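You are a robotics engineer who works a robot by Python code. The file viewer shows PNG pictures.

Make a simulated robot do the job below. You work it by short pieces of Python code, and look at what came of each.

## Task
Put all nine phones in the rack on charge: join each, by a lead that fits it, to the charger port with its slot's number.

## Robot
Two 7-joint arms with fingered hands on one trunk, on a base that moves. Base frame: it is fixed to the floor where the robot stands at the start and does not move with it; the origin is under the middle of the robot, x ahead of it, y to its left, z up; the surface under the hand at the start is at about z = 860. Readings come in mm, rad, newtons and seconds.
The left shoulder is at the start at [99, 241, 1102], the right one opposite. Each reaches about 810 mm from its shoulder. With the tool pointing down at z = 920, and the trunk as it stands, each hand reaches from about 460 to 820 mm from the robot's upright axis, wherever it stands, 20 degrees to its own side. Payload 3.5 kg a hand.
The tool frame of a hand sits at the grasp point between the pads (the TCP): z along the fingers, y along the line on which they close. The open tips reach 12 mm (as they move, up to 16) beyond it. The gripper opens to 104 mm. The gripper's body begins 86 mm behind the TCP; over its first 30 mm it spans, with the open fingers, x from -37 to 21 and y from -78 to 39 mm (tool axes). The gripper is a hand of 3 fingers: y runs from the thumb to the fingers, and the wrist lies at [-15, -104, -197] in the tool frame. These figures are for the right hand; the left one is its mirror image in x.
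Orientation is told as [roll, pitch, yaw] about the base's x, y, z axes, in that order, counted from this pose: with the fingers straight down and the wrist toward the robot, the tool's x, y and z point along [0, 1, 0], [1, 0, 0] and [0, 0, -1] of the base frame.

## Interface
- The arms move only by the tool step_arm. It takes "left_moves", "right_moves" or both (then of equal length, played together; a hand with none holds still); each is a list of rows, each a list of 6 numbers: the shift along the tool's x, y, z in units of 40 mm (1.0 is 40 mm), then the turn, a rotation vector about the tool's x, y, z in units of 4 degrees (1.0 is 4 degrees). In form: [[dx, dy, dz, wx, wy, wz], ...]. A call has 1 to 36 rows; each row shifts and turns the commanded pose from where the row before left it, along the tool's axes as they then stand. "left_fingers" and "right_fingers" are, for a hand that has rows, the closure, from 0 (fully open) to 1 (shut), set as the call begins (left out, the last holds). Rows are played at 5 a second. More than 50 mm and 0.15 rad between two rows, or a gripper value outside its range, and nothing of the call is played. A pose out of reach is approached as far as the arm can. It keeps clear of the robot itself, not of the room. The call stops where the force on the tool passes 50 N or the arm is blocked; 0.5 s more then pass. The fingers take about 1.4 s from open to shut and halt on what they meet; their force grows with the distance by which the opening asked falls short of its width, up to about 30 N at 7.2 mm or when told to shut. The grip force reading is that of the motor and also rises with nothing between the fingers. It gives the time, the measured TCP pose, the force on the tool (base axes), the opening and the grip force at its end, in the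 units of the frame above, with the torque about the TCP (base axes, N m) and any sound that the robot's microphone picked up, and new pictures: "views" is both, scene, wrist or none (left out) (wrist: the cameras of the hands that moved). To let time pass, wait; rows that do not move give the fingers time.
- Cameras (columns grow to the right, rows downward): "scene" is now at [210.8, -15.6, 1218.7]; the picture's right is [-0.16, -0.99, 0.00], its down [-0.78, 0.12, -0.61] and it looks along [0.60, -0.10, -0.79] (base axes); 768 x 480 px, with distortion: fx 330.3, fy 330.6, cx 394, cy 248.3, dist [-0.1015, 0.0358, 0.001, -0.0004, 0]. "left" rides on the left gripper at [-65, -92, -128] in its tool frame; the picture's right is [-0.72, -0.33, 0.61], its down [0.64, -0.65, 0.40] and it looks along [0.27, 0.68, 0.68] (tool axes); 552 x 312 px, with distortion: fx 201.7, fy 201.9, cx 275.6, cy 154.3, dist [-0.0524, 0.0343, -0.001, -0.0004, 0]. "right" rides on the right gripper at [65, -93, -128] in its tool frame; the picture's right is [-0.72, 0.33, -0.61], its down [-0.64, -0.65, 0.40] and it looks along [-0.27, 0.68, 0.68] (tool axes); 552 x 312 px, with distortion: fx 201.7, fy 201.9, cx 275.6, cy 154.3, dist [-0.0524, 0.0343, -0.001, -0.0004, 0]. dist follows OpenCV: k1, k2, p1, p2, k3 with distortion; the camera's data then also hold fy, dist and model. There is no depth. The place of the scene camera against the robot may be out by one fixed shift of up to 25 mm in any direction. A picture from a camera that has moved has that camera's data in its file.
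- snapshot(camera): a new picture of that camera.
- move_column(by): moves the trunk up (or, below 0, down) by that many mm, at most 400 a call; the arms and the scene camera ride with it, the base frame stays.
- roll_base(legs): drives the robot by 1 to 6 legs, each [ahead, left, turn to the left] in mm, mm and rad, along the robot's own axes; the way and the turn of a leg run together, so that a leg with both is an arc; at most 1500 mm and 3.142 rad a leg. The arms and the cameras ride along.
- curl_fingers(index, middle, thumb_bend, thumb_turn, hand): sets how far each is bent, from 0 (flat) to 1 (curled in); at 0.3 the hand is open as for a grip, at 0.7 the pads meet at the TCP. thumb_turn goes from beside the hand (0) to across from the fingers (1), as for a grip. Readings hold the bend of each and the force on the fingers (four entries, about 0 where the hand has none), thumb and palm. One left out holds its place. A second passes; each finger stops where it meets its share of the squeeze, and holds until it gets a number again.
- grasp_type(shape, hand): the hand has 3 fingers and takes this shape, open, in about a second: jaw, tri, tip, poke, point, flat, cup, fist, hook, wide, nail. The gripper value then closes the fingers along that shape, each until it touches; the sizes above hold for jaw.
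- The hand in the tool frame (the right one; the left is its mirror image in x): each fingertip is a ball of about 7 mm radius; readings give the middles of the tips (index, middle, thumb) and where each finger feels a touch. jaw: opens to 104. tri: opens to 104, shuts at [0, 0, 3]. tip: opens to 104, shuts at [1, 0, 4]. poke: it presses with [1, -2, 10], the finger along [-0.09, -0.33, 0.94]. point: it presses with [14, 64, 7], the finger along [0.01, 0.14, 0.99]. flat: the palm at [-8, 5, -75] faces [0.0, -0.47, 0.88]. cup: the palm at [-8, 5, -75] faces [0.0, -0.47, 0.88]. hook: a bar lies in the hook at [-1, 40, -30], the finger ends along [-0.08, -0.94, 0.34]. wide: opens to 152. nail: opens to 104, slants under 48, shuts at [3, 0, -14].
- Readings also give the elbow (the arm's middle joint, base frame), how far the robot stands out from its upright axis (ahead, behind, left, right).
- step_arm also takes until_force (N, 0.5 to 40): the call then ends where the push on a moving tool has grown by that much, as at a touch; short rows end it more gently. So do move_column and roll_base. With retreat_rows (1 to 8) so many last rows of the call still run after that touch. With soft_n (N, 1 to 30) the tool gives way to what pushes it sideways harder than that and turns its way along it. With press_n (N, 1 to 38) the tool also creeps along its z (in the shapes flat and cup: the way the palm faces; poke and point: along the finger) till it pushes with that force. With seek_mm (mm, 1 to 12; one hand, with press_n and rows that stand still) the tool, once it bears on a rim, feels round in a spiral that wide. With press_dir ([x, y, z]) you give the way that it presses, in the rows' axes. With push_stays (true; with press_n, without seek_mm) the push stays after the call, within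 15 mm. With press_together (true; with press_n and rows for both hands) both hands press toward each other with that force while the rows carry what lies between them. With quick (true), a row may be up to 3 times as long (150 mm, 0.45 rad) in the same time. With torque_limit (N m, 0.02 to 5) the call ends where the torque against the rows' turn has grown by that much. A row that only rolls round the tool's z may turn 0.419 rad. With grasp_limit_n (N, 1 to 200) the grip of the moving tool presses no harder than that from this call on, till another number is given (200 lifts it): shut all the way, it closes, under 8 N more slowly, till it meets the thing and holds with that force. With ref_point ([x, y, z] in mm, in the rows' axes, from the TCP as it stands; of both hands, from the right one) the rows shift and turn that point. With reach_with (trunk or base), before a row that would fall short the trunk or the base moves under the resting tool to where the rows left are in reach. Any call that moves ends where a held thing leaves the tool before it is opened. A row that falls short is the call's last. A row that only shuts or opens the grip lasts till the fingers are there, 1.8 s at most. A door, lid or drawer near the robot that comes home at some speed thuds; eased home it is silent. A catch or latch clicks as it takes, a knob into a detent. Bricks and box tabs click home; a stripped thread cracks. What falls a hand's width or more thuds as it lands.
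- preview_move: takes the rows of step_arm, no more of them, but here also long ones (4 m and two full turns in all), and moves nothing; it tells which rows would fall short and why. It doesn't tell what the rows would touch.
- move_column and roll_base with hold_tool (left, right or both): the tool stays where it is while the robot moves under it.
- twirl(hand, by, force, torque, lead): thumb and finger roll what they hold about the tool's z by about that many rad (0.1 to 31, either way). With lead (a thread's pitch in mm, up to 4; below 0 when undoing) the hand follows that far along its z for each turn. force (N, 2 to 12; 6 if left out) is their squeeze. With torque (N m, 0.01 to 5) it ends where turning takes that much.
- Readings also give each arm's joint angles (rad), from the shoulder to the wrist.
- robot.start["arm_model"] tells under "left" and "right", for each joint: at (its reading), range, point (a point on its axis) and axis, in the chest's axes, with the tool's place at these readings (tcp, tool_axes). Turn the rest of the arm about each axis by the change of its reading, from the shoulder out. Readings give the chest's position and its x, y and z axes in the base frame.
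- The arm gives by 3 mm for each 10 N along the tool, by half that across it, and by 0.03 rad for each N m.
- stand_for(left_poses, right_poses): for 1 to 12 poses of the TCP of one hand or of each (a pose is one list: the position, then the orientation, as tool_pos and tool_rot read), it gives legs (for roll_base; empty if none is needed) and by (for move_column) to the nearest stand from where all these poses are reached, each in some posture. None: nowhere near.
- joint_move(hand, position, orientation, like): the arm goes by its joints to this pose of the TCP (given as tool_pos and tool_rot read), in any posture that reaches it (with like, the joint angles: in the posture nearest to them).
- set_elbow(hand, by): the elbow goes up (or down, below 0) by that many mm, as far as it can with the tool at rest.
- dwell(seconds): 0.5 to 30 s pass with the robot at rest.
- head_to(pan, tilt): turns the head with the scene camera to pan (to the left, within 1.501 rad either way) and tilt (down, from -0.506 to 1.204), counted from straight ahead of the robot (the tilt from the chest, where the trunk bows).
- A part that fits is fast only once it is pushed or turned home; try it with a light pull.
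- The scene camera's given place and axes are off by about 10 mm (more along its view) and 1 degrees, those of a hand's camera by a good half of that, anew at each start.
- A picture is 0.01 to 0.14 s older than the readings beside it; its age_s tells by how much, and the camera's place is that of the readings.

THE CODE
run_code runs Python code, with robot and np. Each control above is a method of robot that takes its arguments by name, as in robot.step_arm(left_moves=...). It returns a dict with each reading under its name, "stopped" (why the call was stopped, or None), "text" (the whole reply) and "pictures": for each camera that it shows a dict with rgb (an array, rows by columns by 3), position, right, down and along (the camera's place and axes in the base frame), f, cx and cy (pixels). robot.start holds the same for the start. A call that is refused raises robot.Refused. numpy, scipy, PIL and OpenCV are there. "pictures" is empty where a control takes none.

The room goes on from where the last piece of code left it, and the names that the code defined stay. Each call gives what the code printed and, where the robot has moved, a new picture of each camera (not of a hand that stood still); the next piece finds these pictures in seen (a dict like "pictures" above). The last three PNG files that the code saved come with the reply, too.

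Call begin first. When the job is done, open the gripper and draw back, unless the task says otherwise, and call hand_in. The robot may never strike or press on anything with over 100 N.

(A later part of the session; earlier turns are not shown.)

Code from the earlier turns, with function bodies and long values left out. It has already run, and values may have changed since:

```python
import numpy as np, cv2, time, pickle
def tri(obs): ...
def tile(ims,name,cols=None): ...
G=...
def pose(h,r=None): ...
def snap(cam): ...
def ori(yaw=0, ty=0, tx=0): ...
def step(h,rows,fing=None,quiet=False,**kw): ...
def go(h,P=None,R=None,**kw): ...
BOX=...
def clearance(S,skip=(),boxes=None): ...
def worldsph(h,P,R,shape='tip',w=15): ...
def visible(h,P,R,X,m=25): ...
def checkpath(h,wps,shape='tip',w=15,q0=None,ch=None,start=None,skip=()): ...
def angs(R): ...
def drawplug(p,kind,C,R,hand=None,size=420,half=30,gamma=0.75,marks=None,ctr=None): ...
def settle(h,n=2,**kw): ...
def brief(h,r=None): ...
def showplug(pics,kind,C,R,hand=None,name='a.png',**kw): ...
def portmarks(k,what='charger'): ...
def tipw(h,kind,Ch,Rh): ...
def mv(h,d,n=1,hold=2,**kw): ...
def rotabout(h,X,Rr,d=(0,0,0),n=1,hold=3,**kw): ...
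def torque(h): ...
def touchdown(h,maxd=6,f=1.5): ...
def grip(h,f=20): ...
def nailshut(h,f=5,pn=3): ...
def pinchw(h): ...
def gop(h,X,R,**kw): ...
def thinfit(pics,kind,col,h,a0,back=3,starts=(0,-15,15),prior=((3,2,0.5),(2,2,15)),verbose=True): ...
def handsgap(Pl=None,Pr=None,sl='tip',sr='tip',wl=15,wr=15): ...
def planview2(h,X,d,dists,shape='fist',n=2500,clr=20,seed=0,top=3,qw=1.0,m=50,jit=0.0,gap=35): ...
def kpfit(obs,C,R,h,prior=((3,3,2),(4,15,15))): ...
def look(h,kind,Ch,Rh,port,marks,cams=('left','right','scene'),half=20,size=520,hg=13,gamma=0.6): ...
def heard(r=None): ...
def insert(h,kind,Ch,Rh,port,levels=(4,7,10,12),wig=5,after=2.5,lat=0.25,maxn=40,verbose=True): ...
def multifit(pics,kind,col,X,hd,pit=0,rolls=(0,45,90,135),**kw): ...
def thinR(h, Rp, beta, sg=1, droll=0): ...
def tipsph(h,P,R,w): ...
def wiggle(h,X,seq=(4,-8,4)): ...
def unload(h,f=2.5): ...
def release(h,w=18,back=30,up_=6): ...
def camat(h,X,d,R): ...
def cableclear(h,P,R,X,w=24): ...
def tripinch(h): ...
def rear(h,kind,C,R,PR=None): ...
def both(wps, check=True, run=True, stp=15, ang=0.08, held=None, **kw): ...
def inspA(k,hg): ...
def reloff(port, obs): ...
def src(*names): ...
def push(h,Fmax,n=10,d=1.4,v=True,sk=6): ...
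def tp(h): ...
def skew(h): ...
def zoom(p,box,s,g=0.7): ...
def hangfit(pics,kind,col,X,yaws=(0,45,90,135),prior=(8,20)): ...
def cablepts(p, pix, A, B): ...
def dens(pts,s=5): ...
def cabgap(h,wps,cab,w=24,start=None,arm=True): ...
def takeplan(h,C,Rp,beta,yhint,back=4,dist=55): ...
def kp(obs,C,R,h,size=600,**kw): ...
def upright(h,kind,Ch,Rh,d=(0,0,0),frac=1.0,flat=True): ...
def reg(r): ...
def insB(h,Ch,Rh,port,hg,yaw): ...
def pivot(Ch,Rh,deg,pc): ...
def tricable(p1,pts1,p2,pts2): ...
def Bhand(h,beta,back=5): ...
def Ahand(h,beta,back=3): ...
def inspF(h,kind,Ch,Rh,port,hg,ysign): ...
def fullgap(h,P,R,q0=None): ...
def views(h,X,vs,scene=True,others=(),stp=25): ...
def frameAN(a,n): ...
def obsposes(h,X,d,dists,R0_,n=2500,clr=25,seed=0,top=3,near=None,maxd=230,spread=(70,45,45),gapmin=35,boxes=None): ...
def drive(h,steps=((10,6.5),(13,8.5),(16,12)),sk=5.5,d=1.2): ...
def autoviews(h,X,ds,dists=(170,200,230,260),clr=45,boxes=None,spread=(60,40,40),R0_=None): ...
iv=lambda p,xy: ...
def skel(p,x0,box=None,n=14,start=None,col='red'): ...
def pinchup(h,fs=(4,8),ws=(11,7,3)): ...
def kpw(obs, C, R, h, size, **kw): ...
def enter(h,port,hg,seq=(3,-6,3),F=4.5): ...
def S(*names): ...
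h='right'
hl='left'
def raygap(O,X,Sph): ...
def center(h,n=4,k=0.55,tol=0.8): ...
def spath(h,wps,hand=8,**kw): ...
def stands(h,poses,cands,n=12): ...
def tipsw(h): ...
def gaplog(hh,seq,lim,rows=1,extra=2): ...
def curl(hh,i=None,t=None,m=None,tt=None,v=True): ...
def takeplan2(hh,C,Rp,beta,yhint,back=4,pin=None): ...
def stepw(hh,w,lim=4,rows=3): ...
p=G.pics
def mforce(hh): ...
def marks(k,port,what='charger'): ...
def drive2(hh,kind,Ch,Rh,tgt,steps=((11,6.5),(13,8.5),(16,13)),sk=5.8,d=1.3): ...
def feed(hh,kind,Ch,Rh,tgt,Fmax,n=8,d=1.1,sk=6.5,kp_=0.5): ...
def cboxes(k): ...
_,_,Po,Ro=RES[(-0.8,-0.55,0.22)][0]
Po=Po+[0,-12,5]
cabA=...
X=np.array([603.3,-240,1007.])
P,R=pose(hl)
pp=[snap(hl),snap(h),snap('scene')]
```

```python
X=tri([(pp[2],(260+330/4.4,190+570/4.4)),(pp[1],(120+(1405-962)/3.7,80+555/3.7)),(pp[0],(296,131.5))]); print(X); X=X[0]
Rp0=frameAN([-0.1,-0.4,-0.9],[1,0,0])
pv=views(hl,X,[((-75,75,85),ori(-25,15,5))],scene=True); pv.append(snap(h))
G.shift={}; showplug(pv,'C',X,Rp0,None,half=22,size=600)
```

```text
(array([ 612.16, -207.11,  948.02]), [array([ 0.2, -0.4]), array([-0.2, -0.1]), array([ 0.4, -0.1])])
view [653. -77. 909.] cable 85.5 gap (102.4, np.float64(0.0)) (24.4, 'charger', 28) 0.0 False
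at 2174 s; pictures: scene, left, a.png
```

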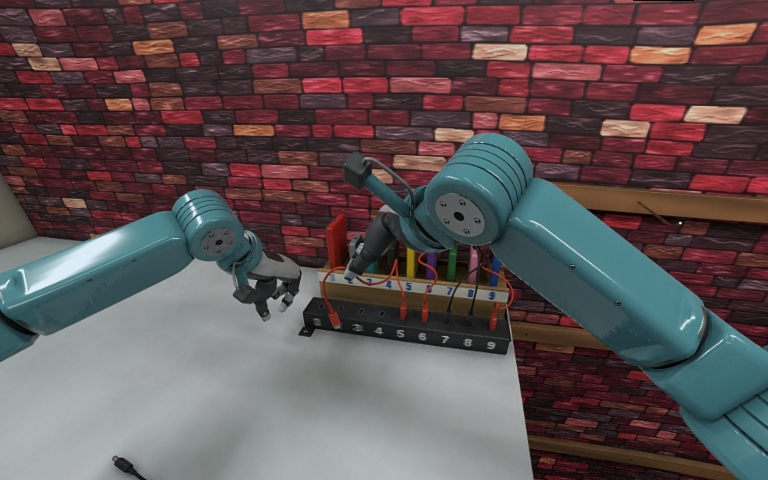

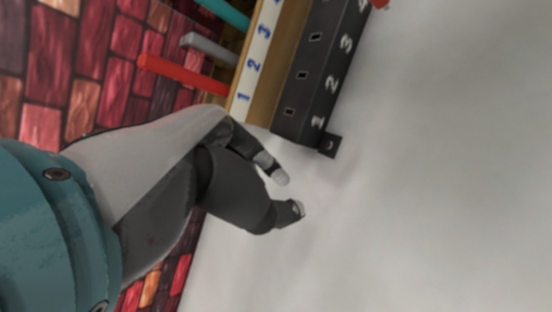

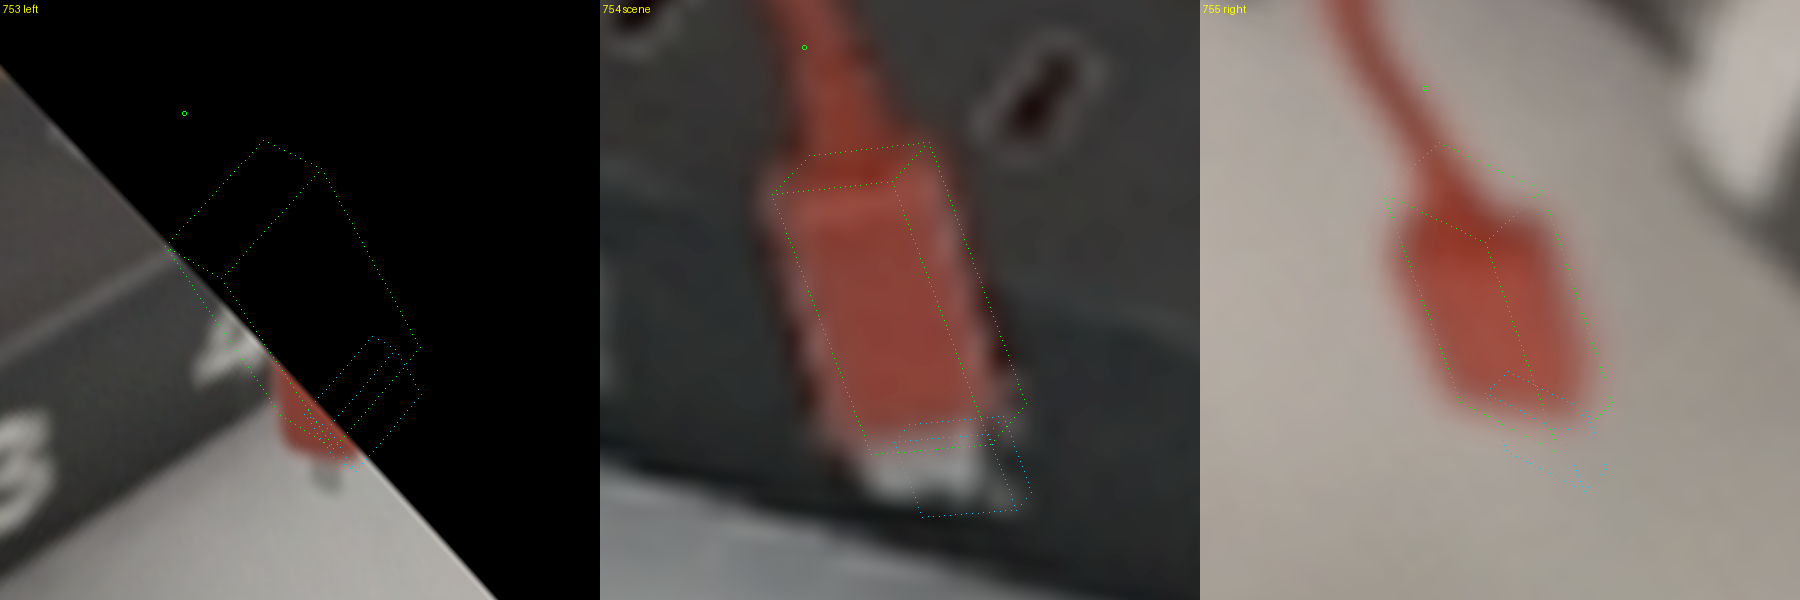

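```python
d=np.array([-70,105,80.]); R=ori(-58,15,5); print(visible(hl,camat(hl,X,d,R),R,X),camat(hl,X,d,R))
spath(hl,[((600,-80,960),ori(-45,15,5))],stp=15,quiet=True)
pv=views(hl,X,[(d,R)],scene=True); pv.append(snap(h))
G.shift={}; showplug(pv,'C',X,Rp0,None,half=22,size=600)
```

```text
True [ 669.12 -118.81  904.24]
view [ 669. -119.  904.] cable 51.1 gap (89.9, np.float64(0.0)) (4.5, 'charger', 28) 0.0 True
Traceback (most recent call last):
  File "code341", line 3, in <module>
    pv=views(hl,X,[(d,R)],scene=True); pv.append(snap(h))
  File "code175", line 11, in views
    assert cc>12 and fg[0]>15 and cp['hand'][0]>10 and cp['err']<8
           ^^^^^^^^^^^^^^^^^^^^^^^^^^^^^^^^^^^^^^^^^^^^^^^^^^^^^^^
AssertionError
at 2176 s; pictures: scene, left
```

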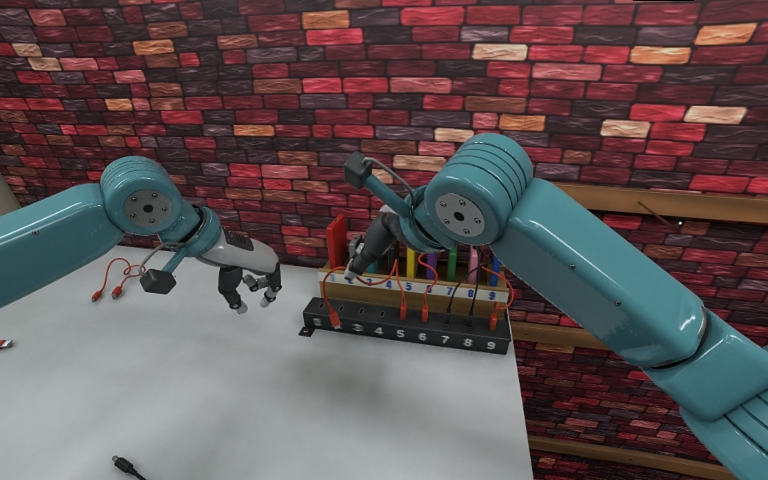

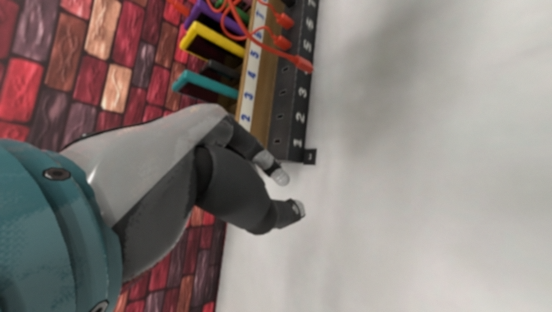

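```python
for d,R in ((np.array([-55,135,70.]),ori(-85,20,5)),(np.array([-60,130,90.]),ori(-80,18,5))):
    P=camat(hl,X,d,R); print(visible(hl,P,R,X),P,checkpath(hl,[(P,R)])['hand'],cableclear(hl,P,R,X))
pv=views(hl,X,[(d,R)],scene=True); pv.append(snap(h))
G.shift={}; showplug(pv,'C',X,Rp0,None,half=22,size=600)
```

```text
True [ 673.07 -143.72  903.33] (4.9, 'charger', 28) 24.4
True [ 669.87 -139.06  919.58] (20.6, 'charger', 28) 27.8
view [ 670. -139.  920.] cable 27.8 gap (66.7, np.float64(0.3)) (20.6, 'charger', 28) 0.0 True
at 2178 s; pictures: scene, left, a.png
```

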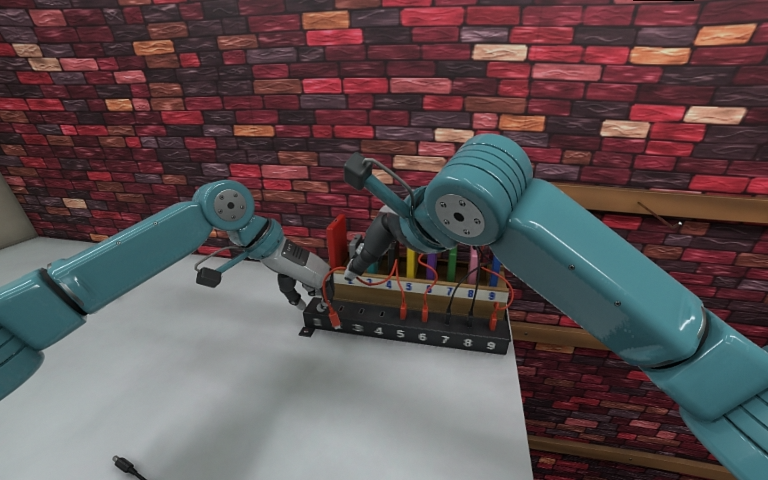

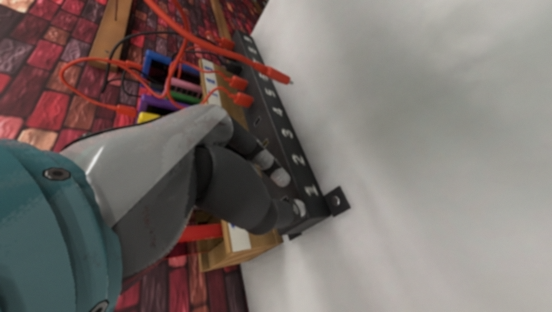

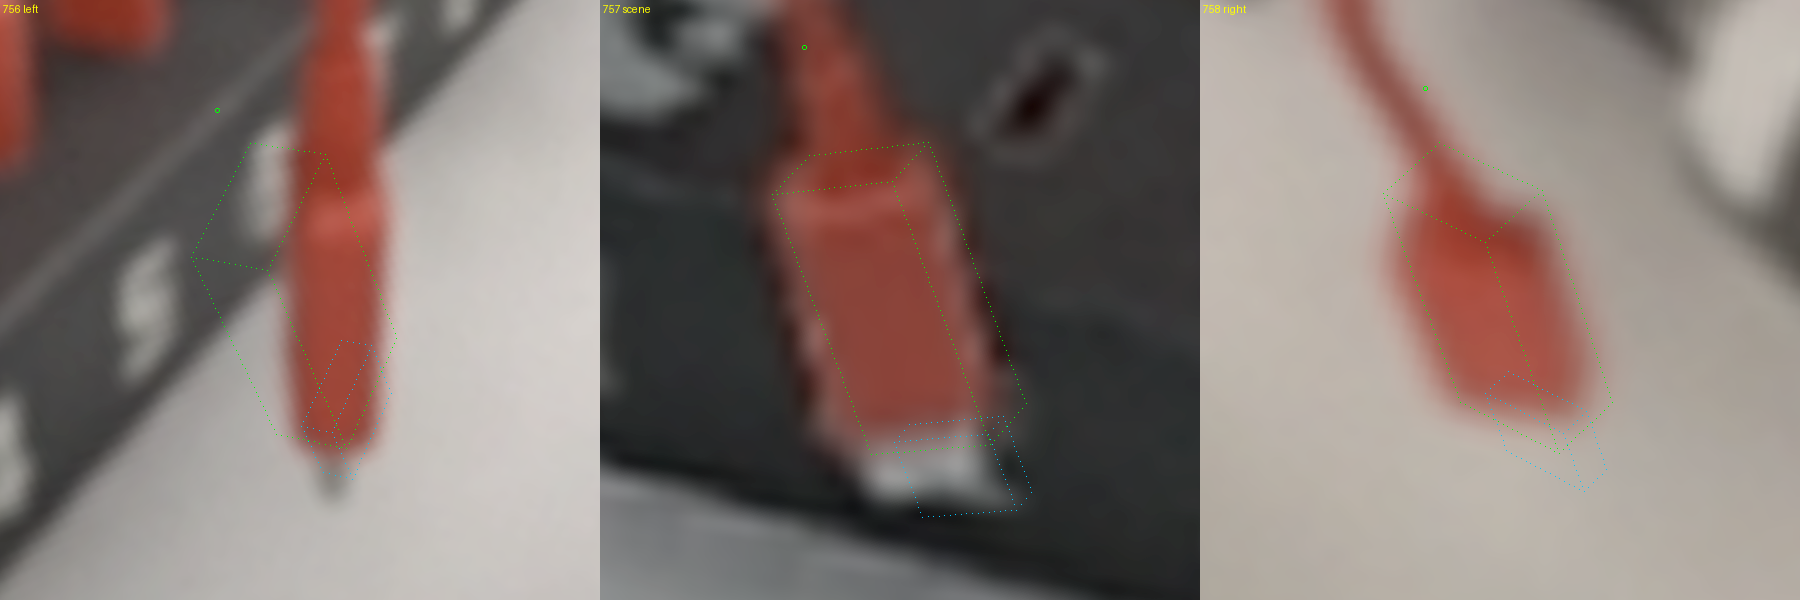

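```python
obs=[(p[756],(342,225),(-11,5.25,0)),(p[756],(333,455),(11,5.25,0)),(p[756],(333,498),(17.5,4.2,0)),
(p[757],(178,210),(-11,5.25,-3)),(p[757],(335,190),(-11,-5.25,-3)),(p[757],(235,452),(11,5.25,-3)),(p[757],(390,425),(11,-5.25,-3)),
(p[758],(190,250),(-11,5.25,-3)),(p[758],(250,405),(11,5.25,-3)),(p[758],(375,425),(11,-5.25,-3))]
C,Rp=kp(obs,X,Rp0,None,prior=((8,8,8),(25,20,20))); print(Rp.T.round(2))
showplug(pv,'C',C,Rp,None,half=22,size=600)
PIN=np.array([-0.7,-0.5,3.6])
for yh in ((1,0,0),(-1,0,0)):
    P,R,ap=takeplan2(hl,C,Rp,34,yh,3.5,PIN); print(P,angs(R).round(0),ap,R[:,2].round(2),fullgap(hl,P,R),clearance(worldsph(hl,P,R)))
```

```text
kp change [ -1.1  -0.8  -2.  -24.6 -12.   11.8] rms 0.28 C [ 610.3 -207.3  949.5] a [0.059, -0.173, -0.983]
[[ 0.06 -0.17 -0.98]
 [-0.41  0.89 -0.18]
 [ 0.91  0.42 -0.02]]
[ 610.89 -207.15  956.53] [24. 24.  1.] [-0.46  0.89  0.  ] [-0.18  0.36 -0.92] (-38.1, np.float64(0.0)) (71.1, 'charger', 28)
[ 608.8  -205.01  956.02] [-154.   44.   -2.] [ 0.4  -0.92  0.  ] [ 0.28 -0.64 -0.71] (64.7, np.float64(0.1)) (75.9, 'charger', 36)
at 2178 s; pictures: a.png
```

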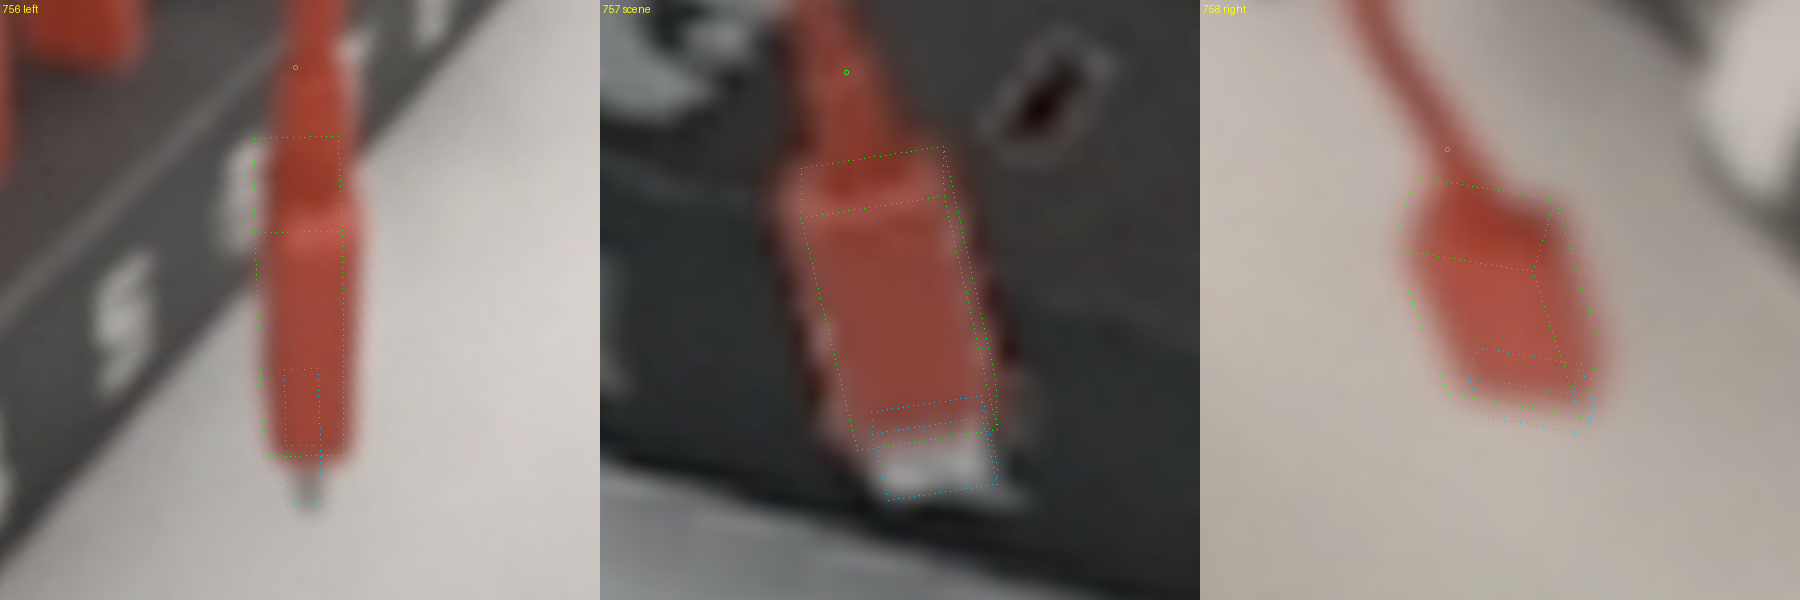

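```python
C=C+[-0.5,-0.3,0]
P,R,ap=takeplan2(hl,C,Rp,34,(-1,0,0),3.5,PIN)
wps=[((630,-110,965),ori(-110,30,0)),(P-ap*60,R)]; c=checkpath(hl,wps+[(P,R)]); print(c)
cab=np.array([C,C-Rp[:,0]*40,[606,-193,1015],[604,-205,1045],[604,-240,1043]]); print(cabgap(hl,wps+[(P,R)],cab,w=20))
spath(hl,wps,stp=14); settle(hl,2)
go(hl,P-ap*12,R,stp=8,quiet=True); settle(hl,2); mv(hl,P-pose(hl)[0],n=3,hold=4); e=P-pose(hl)[0]
if np.linalg.norm(e)>1.2: mv(hl,e*0.7,hold=3)
print(brief(hl),pose(hl)[0]-P); print('tips in plug frame',((tipsw(hl)[[0,2]]-C)@Rp).round(1))
pp=[snap(hl),snap('scene'),snap(h)]; G.shift={}
showplug(pp,'C',C,Rp,None,half=28,size=600,marks=tipsw(hl)[[0,2]])
```

```text
{'hand': (32.0, 'charger', 28), 'arm': (121.3, 'phones', 13), 'err': np.float64(0.0), 'jump': np.float64(0.15), 'q': array([ 1.5 ,  0.62, -0.92,  1.04,  2.13, -1.82, -2.42])}
[(21.3, 6), (46.4, 40), (7.7, 47)]
t2182 l P[ 585.2 -148.8  955.8] F[-0.5 -0.5  0.2] w18.9 ff(0.1, 0.1, 0.0) err 1.8 mm 0.4 deg
t2187 l P[ 608.7 -205.8  957. ] F[-0.7  1.   0.1] w18.9 ff(0.0, 0.0, 0.1) [ 0.38 -0.53  0.98]
tips in plug frame [[ -4.2  -1.6 -16.6]
 [ -5.4  -0.8  17. ]]
at 2188 s; pictures: scene, left, a.png
```

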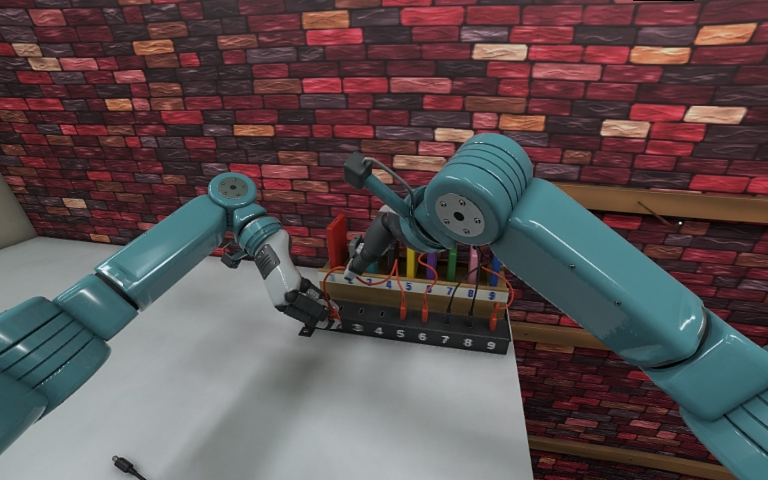

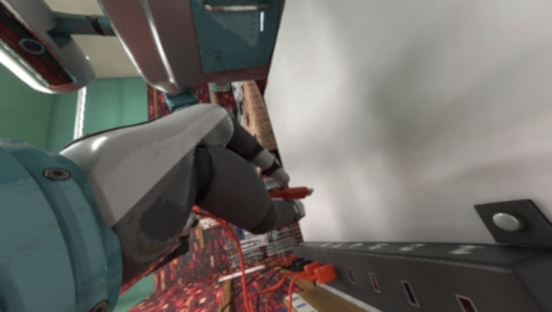

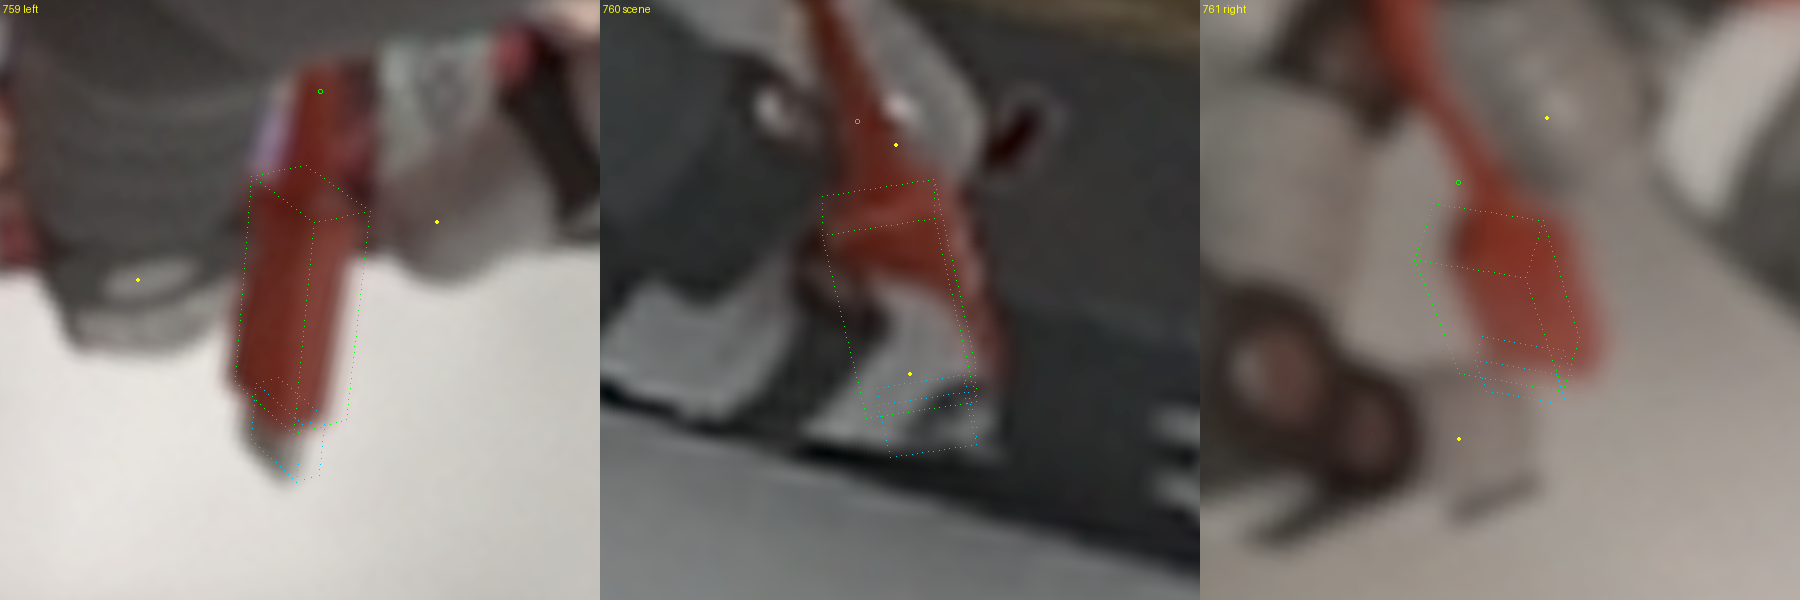

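```python
C=C+[1.5,-2.5,0]; mv(hl,(1.0,-1.5,-0.8),hold=4)
def softclose(hh,want=17,seqs=((12,8.5,5,2.2),(13,9.5,6,2.5),(11,7.5,4),(14,10,6.5,3))):
    for k,seq in enumerate(seqs):
        for w in seq:
            g=stepw(hh,w)
            if min(G.r[hh+'_finger forces'][0::4])>0.7: break
        held=min(G.r[hh+'_finger forces'][0::4])>0.7
        if held and g>=want: return True
        if k<len(seqs)-1: print('retry'); step(hh,[[0]*6]*4,fing=1-15/103.,quiet=True)
    return False
print(softclose(hl))
pp=[snap(hl),snap('scene'),snap(h)]
showplug(pp,'C',C,Rp,None,half=28,size=600,marks=tipsw(hl)[[0,2]])
```

```text
w 12 gap 27.2 [-1.3 13.2  4.1] [ -0.6 -14.    2.5] 12.6 [0.0, 0.1] None
w 8.5 gap 24.8 [ 0.7 12.4  5.2] [  0.5 -12.4   3.3] 8.6 [0.1, 0.1] None
w 5 gap 20.2 [-0.4  9.2  3.8] [ -0.4 -11.    2.6] 5.6 [0.2, 0.1] None
w 2.2 gap 17.4 [-1.   7.5  4.6] [-0.5 -9.9  2.6] 5.6 [3.3, 3.3] [[-1.2, 2.9, 2.5], None, [-0.6, -3.7, 3.4]]
True
at 2194 s; pictures: scene, left, a.png
```

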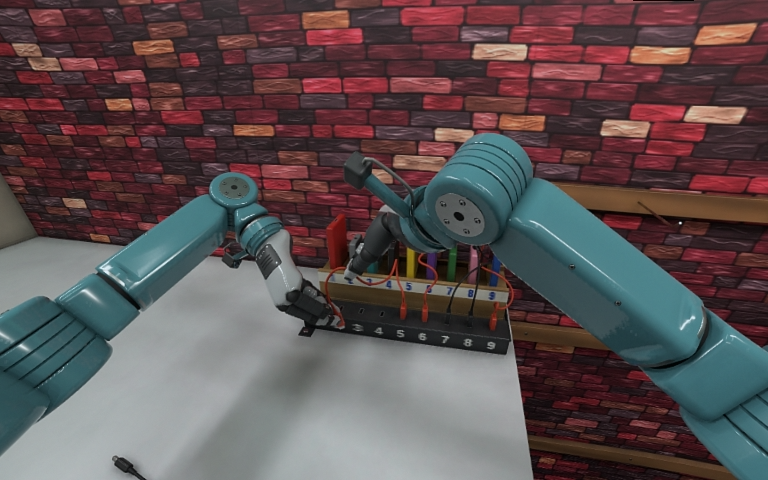

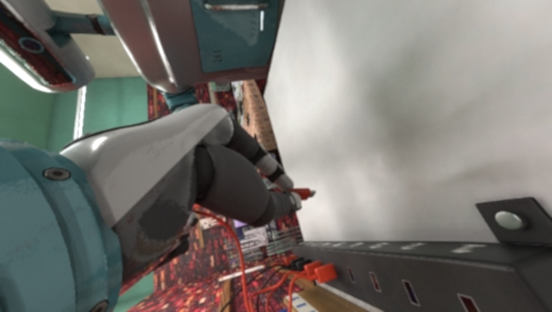

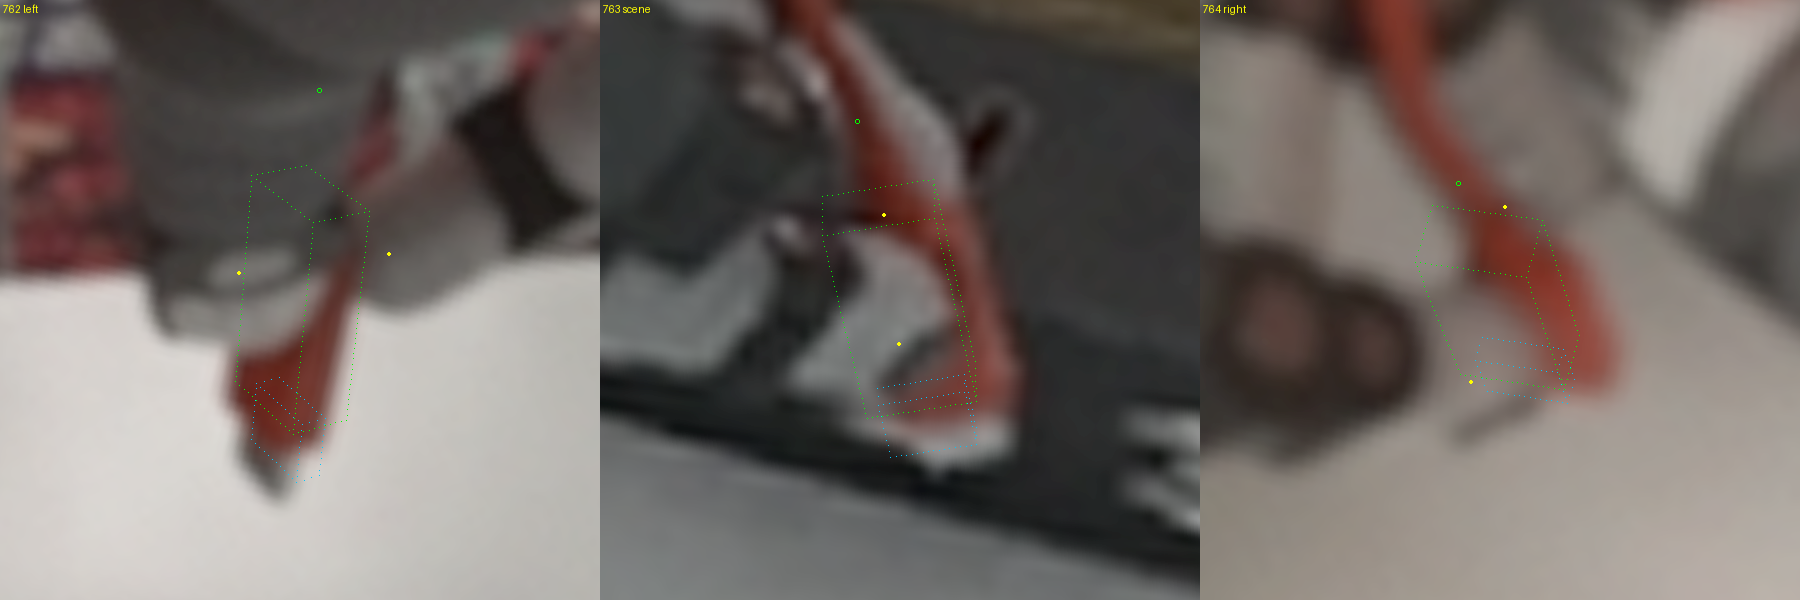

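```python
step(hl,[[0]*6]*4,fing=1-14/103.,quiet=True)
mv(hl,-Rp[:,1]*2.8+[0,0,-1.0],n=2,hold=5); C=C-Rp[:,1]*2.5+[0,0,-1]
pp=[snap(hl),snap('scene'),snap(h)]
showplug(pp,'C',C,Rp,None,half=28,size=600,marks=tipsw(hl)[[0,2]]); print(((tipsw(hl)[[0,2]]-C)@Rp).round(1))
```

```text
[[ -4.1   1.4 -16. ]
 [ -4.8   1.   13.3]]
at 2198 s; pictures: scene, left, a.png
```

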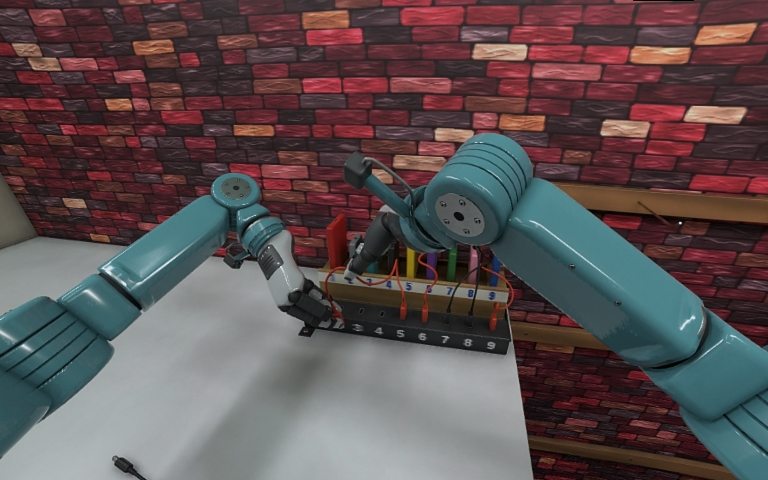

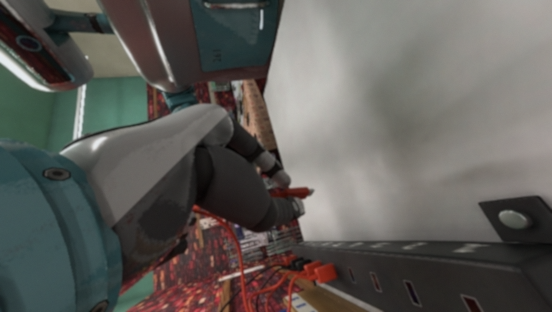

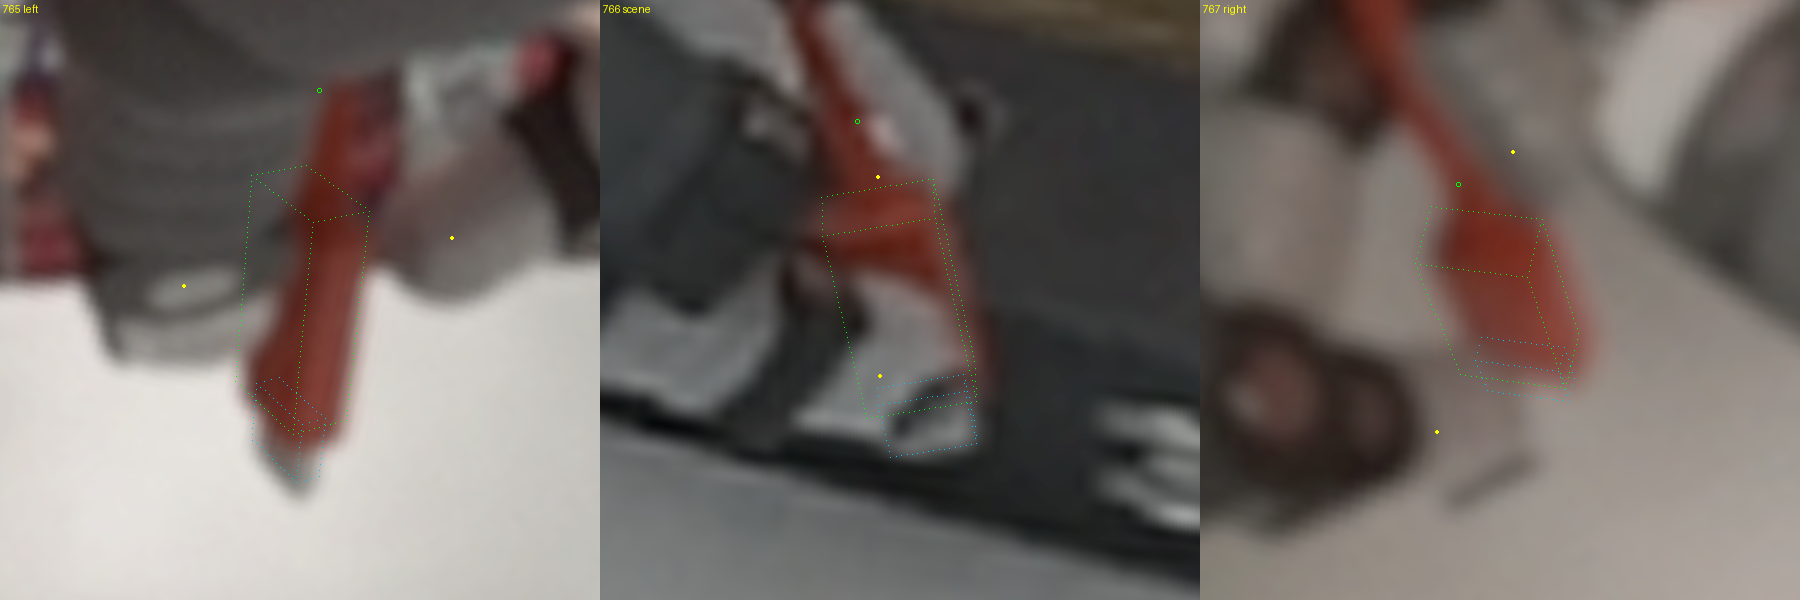

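```python
mv(hl,-Rp[:,1]*3.8+[0,0,-0.5],n=2,hold=5); C=C-Rp[:,1]*2.5
print(softclose(hl,seqs=((9,5.5,2.2),(12,8.5,5,2.2),(13,9.5,6,2.5))))
pp=[snap(hl),snap('scene'),snap(h)]
showplug(pp,'C',C,Rp,None,half=28,size=600,marks=tipsw(hl)[[0,2]]); print(((tipsw(hl)[[0,2]]-C)@Rp).round(1))
```

```text
w 9 gap 19.2 [-0.8  9.7  3.6] [-0.7 -9.5  2.9] 7.3 [1.0, 1.1] [[-1.1, 3.7, 4.1], None, [-1.3, -3.5, 1.9]]
True
[[ -2.8  -0.3 -11.1]
 [ -3.5   0.1   8.1]]
at 2201 s; pictures: scene, left, a.png
```

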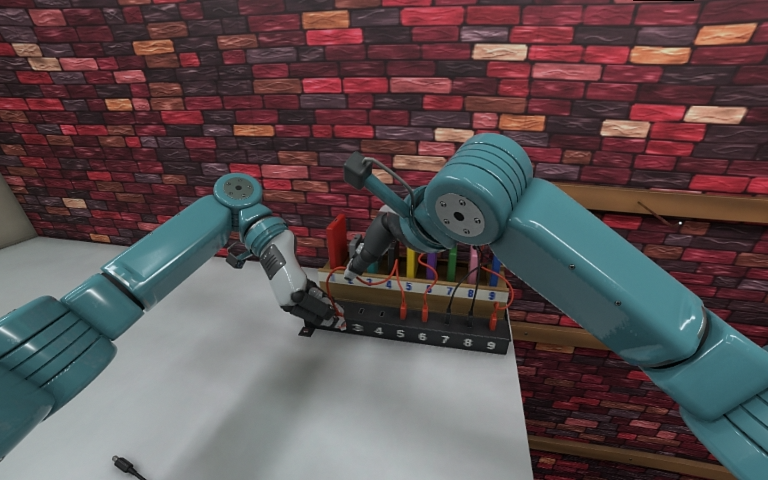

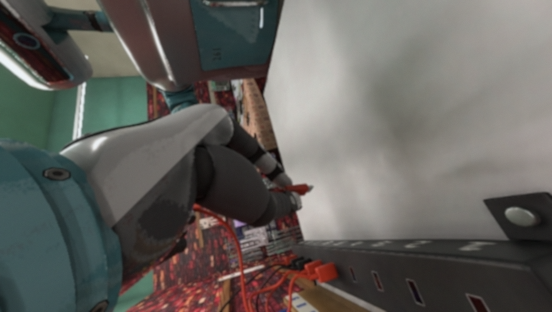

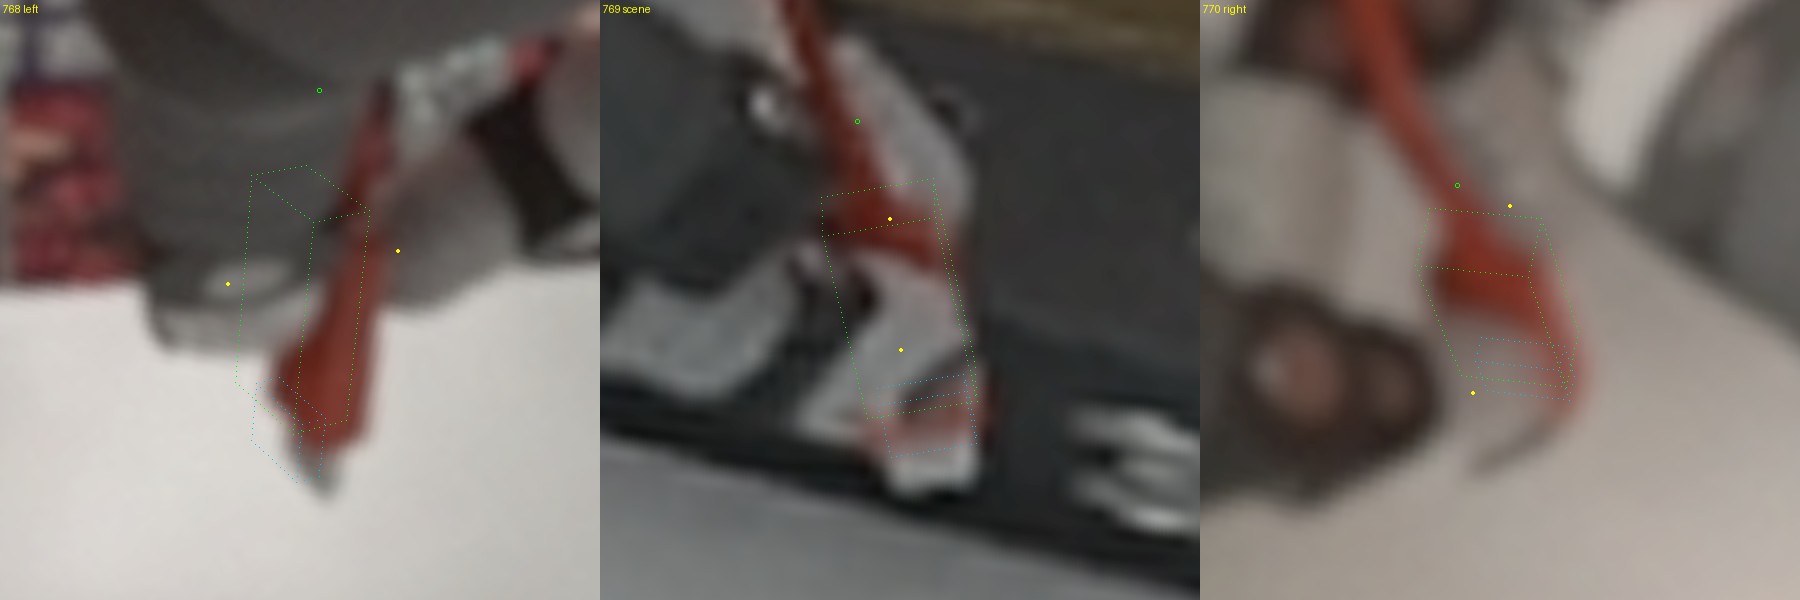

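```python
for w,lim in ((4.5,4),(0,4),(0,6),(0,8),(0,10)):
    g=stepw(hl,w,lim)
    if g<14 or abs(skew(hl))>2.6: print('halt'); break
P,R=pose(hl); CCh=R.T@(C+[-2.5,-1.2,-1.5]-P); RCh=R.T@Rp
pp=[snap(hl),snap('scene'),snap(h)]
showplug(pp,'C',CCh,RCh,hl,half=22,size=600)
```

```text
w 4.5 gap 18.9 [-0.8  9.7  3.6] [ 0.2 -9.2  2.8] 5.9 [1.5, 1.4] [[-0.1, 4.1, 4.6], None, [0.1, -3.7, 2.8]]
w 0 gap 18.1 [-1.3  8.9  4. ] [ 0.2 -9.2  2.8] 4.6 [3.5, 3.4] [[-0.8, 3.7, 4.1], None, [-1.3, -2.9, 3.1]]
w 0 gap 17.8 [-1.3  8.9  4. ] [ 0.1 -8.9  2.7] 4.6 [5.8, 5.7] [[-0.7, 3.8, 4.1], None, [-0.9, -3.3, 3.0]]
w 0 gap 17.9 [-2.2  9.   3.8] [ 0.1 -8.9  2.7] 2.9 [6.9, 6.9] [[-0.2, 4.6, 4.1], None, [-1.3, -2.6, 2.8]]
w 0 gap 18.4 [-1.   9.5  3.8] [ 0.1 -8.9  2.7] 3.0 [9.0, 9.1] [[0.3, 4.6, 3.8], None, [-0.1, -3.5, 2.6]]
at 2205 s; pictures: scene, left, a.png
```

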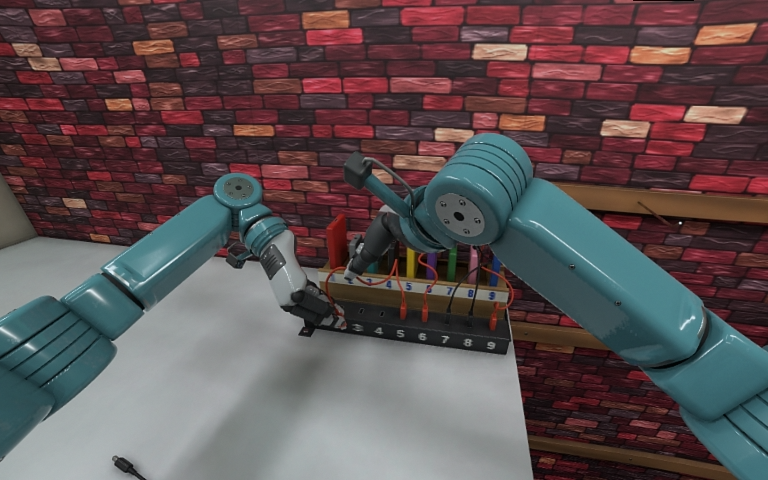

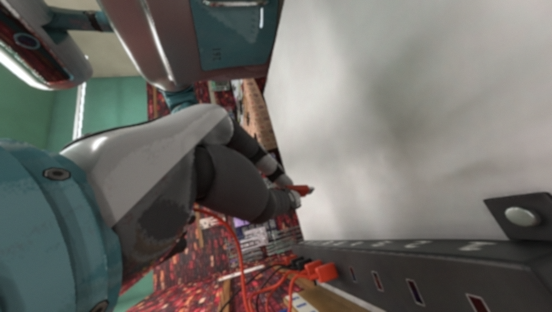

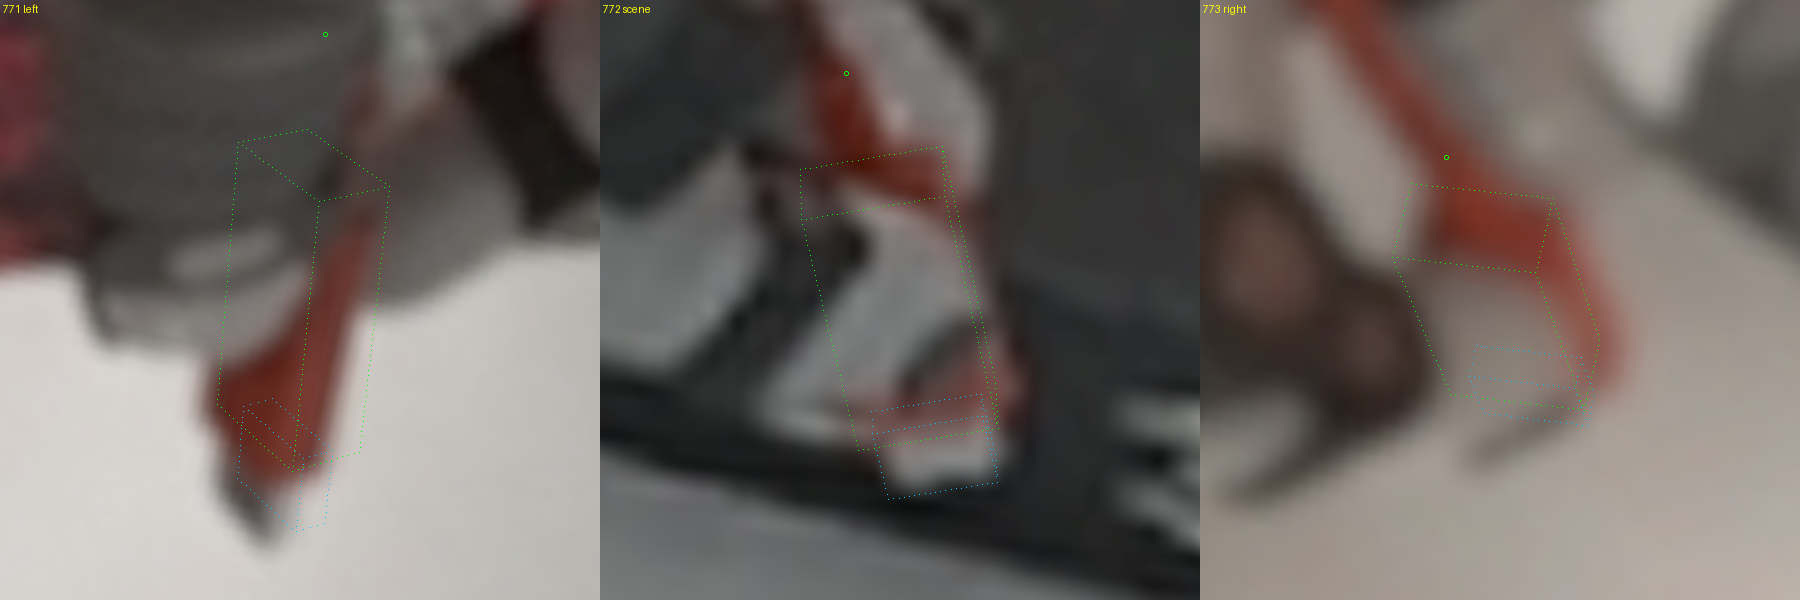

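```python
stepw(h,18); P,R=pose(h)
spath(h,[(P-R[:,2]*45,R),((590,-400,1110),ori(25,-10,-15))],stp=12)
BOX['cables']=cboxes(5)['cables']
try: spath(h,[((700,-415,1170),Ro),(Po,Ro)],stp=20,until_force=4)
finally: BOX.pop('cables')
spath(hl,[((620,-205,1040),ori(-130,40,0)),((690,-240,1105),ori(-100,36,0)),((790,-285,1082),ori(-88,35,-3))],stp=8,ang=0.06,until_force=3); settle(hl,3); tp(hl)
pC=[snap(hl),snap(h),snap('scene')]; G.shift={}
showplug(pC,'C',CCh,RCh,hl,half=22,size=600,gamma=0.7)
```

```text
w 18 gap 33.4 [ 0.2 16.   3.4] [ -0.2 -17.4   2.6] 19.2 [0.0, 0.0] None
t2210 r P[ 589.5 -402.4 1111.3] F[0.1 1.4 0.3] w19.2 ff(0.0, 0.0, 0.0) err 2.8 mm 0.1 deg
t2220 r P[ 810.9 -409.3 1148.3] F[-0.4 -0.   0. ] w19.3 ff(0.0, 0.0, 0.1) err 1.4 mm 0.2 deg
t2233 l P[ 789.5 -284.7 1081.9] F[-0.9  0.3 -0.1] w4.6 ff(9.0, 0.0, 8.9) err 0.6 mm 0.3 deg
left tip [0.69, 1.0, 0.69, 1.0] [[-1.5, 8.5, 3.4], [8.0, -3.1, -57.6], [-0.4, -6.9, 2.1]] 4.6 [8.8, 8.9] [[-0.5, 4.1, 4.2], None, [-0.4, -2.4, 3.0]]
at 2234 s; pictures: scene, right, left, a.png
```

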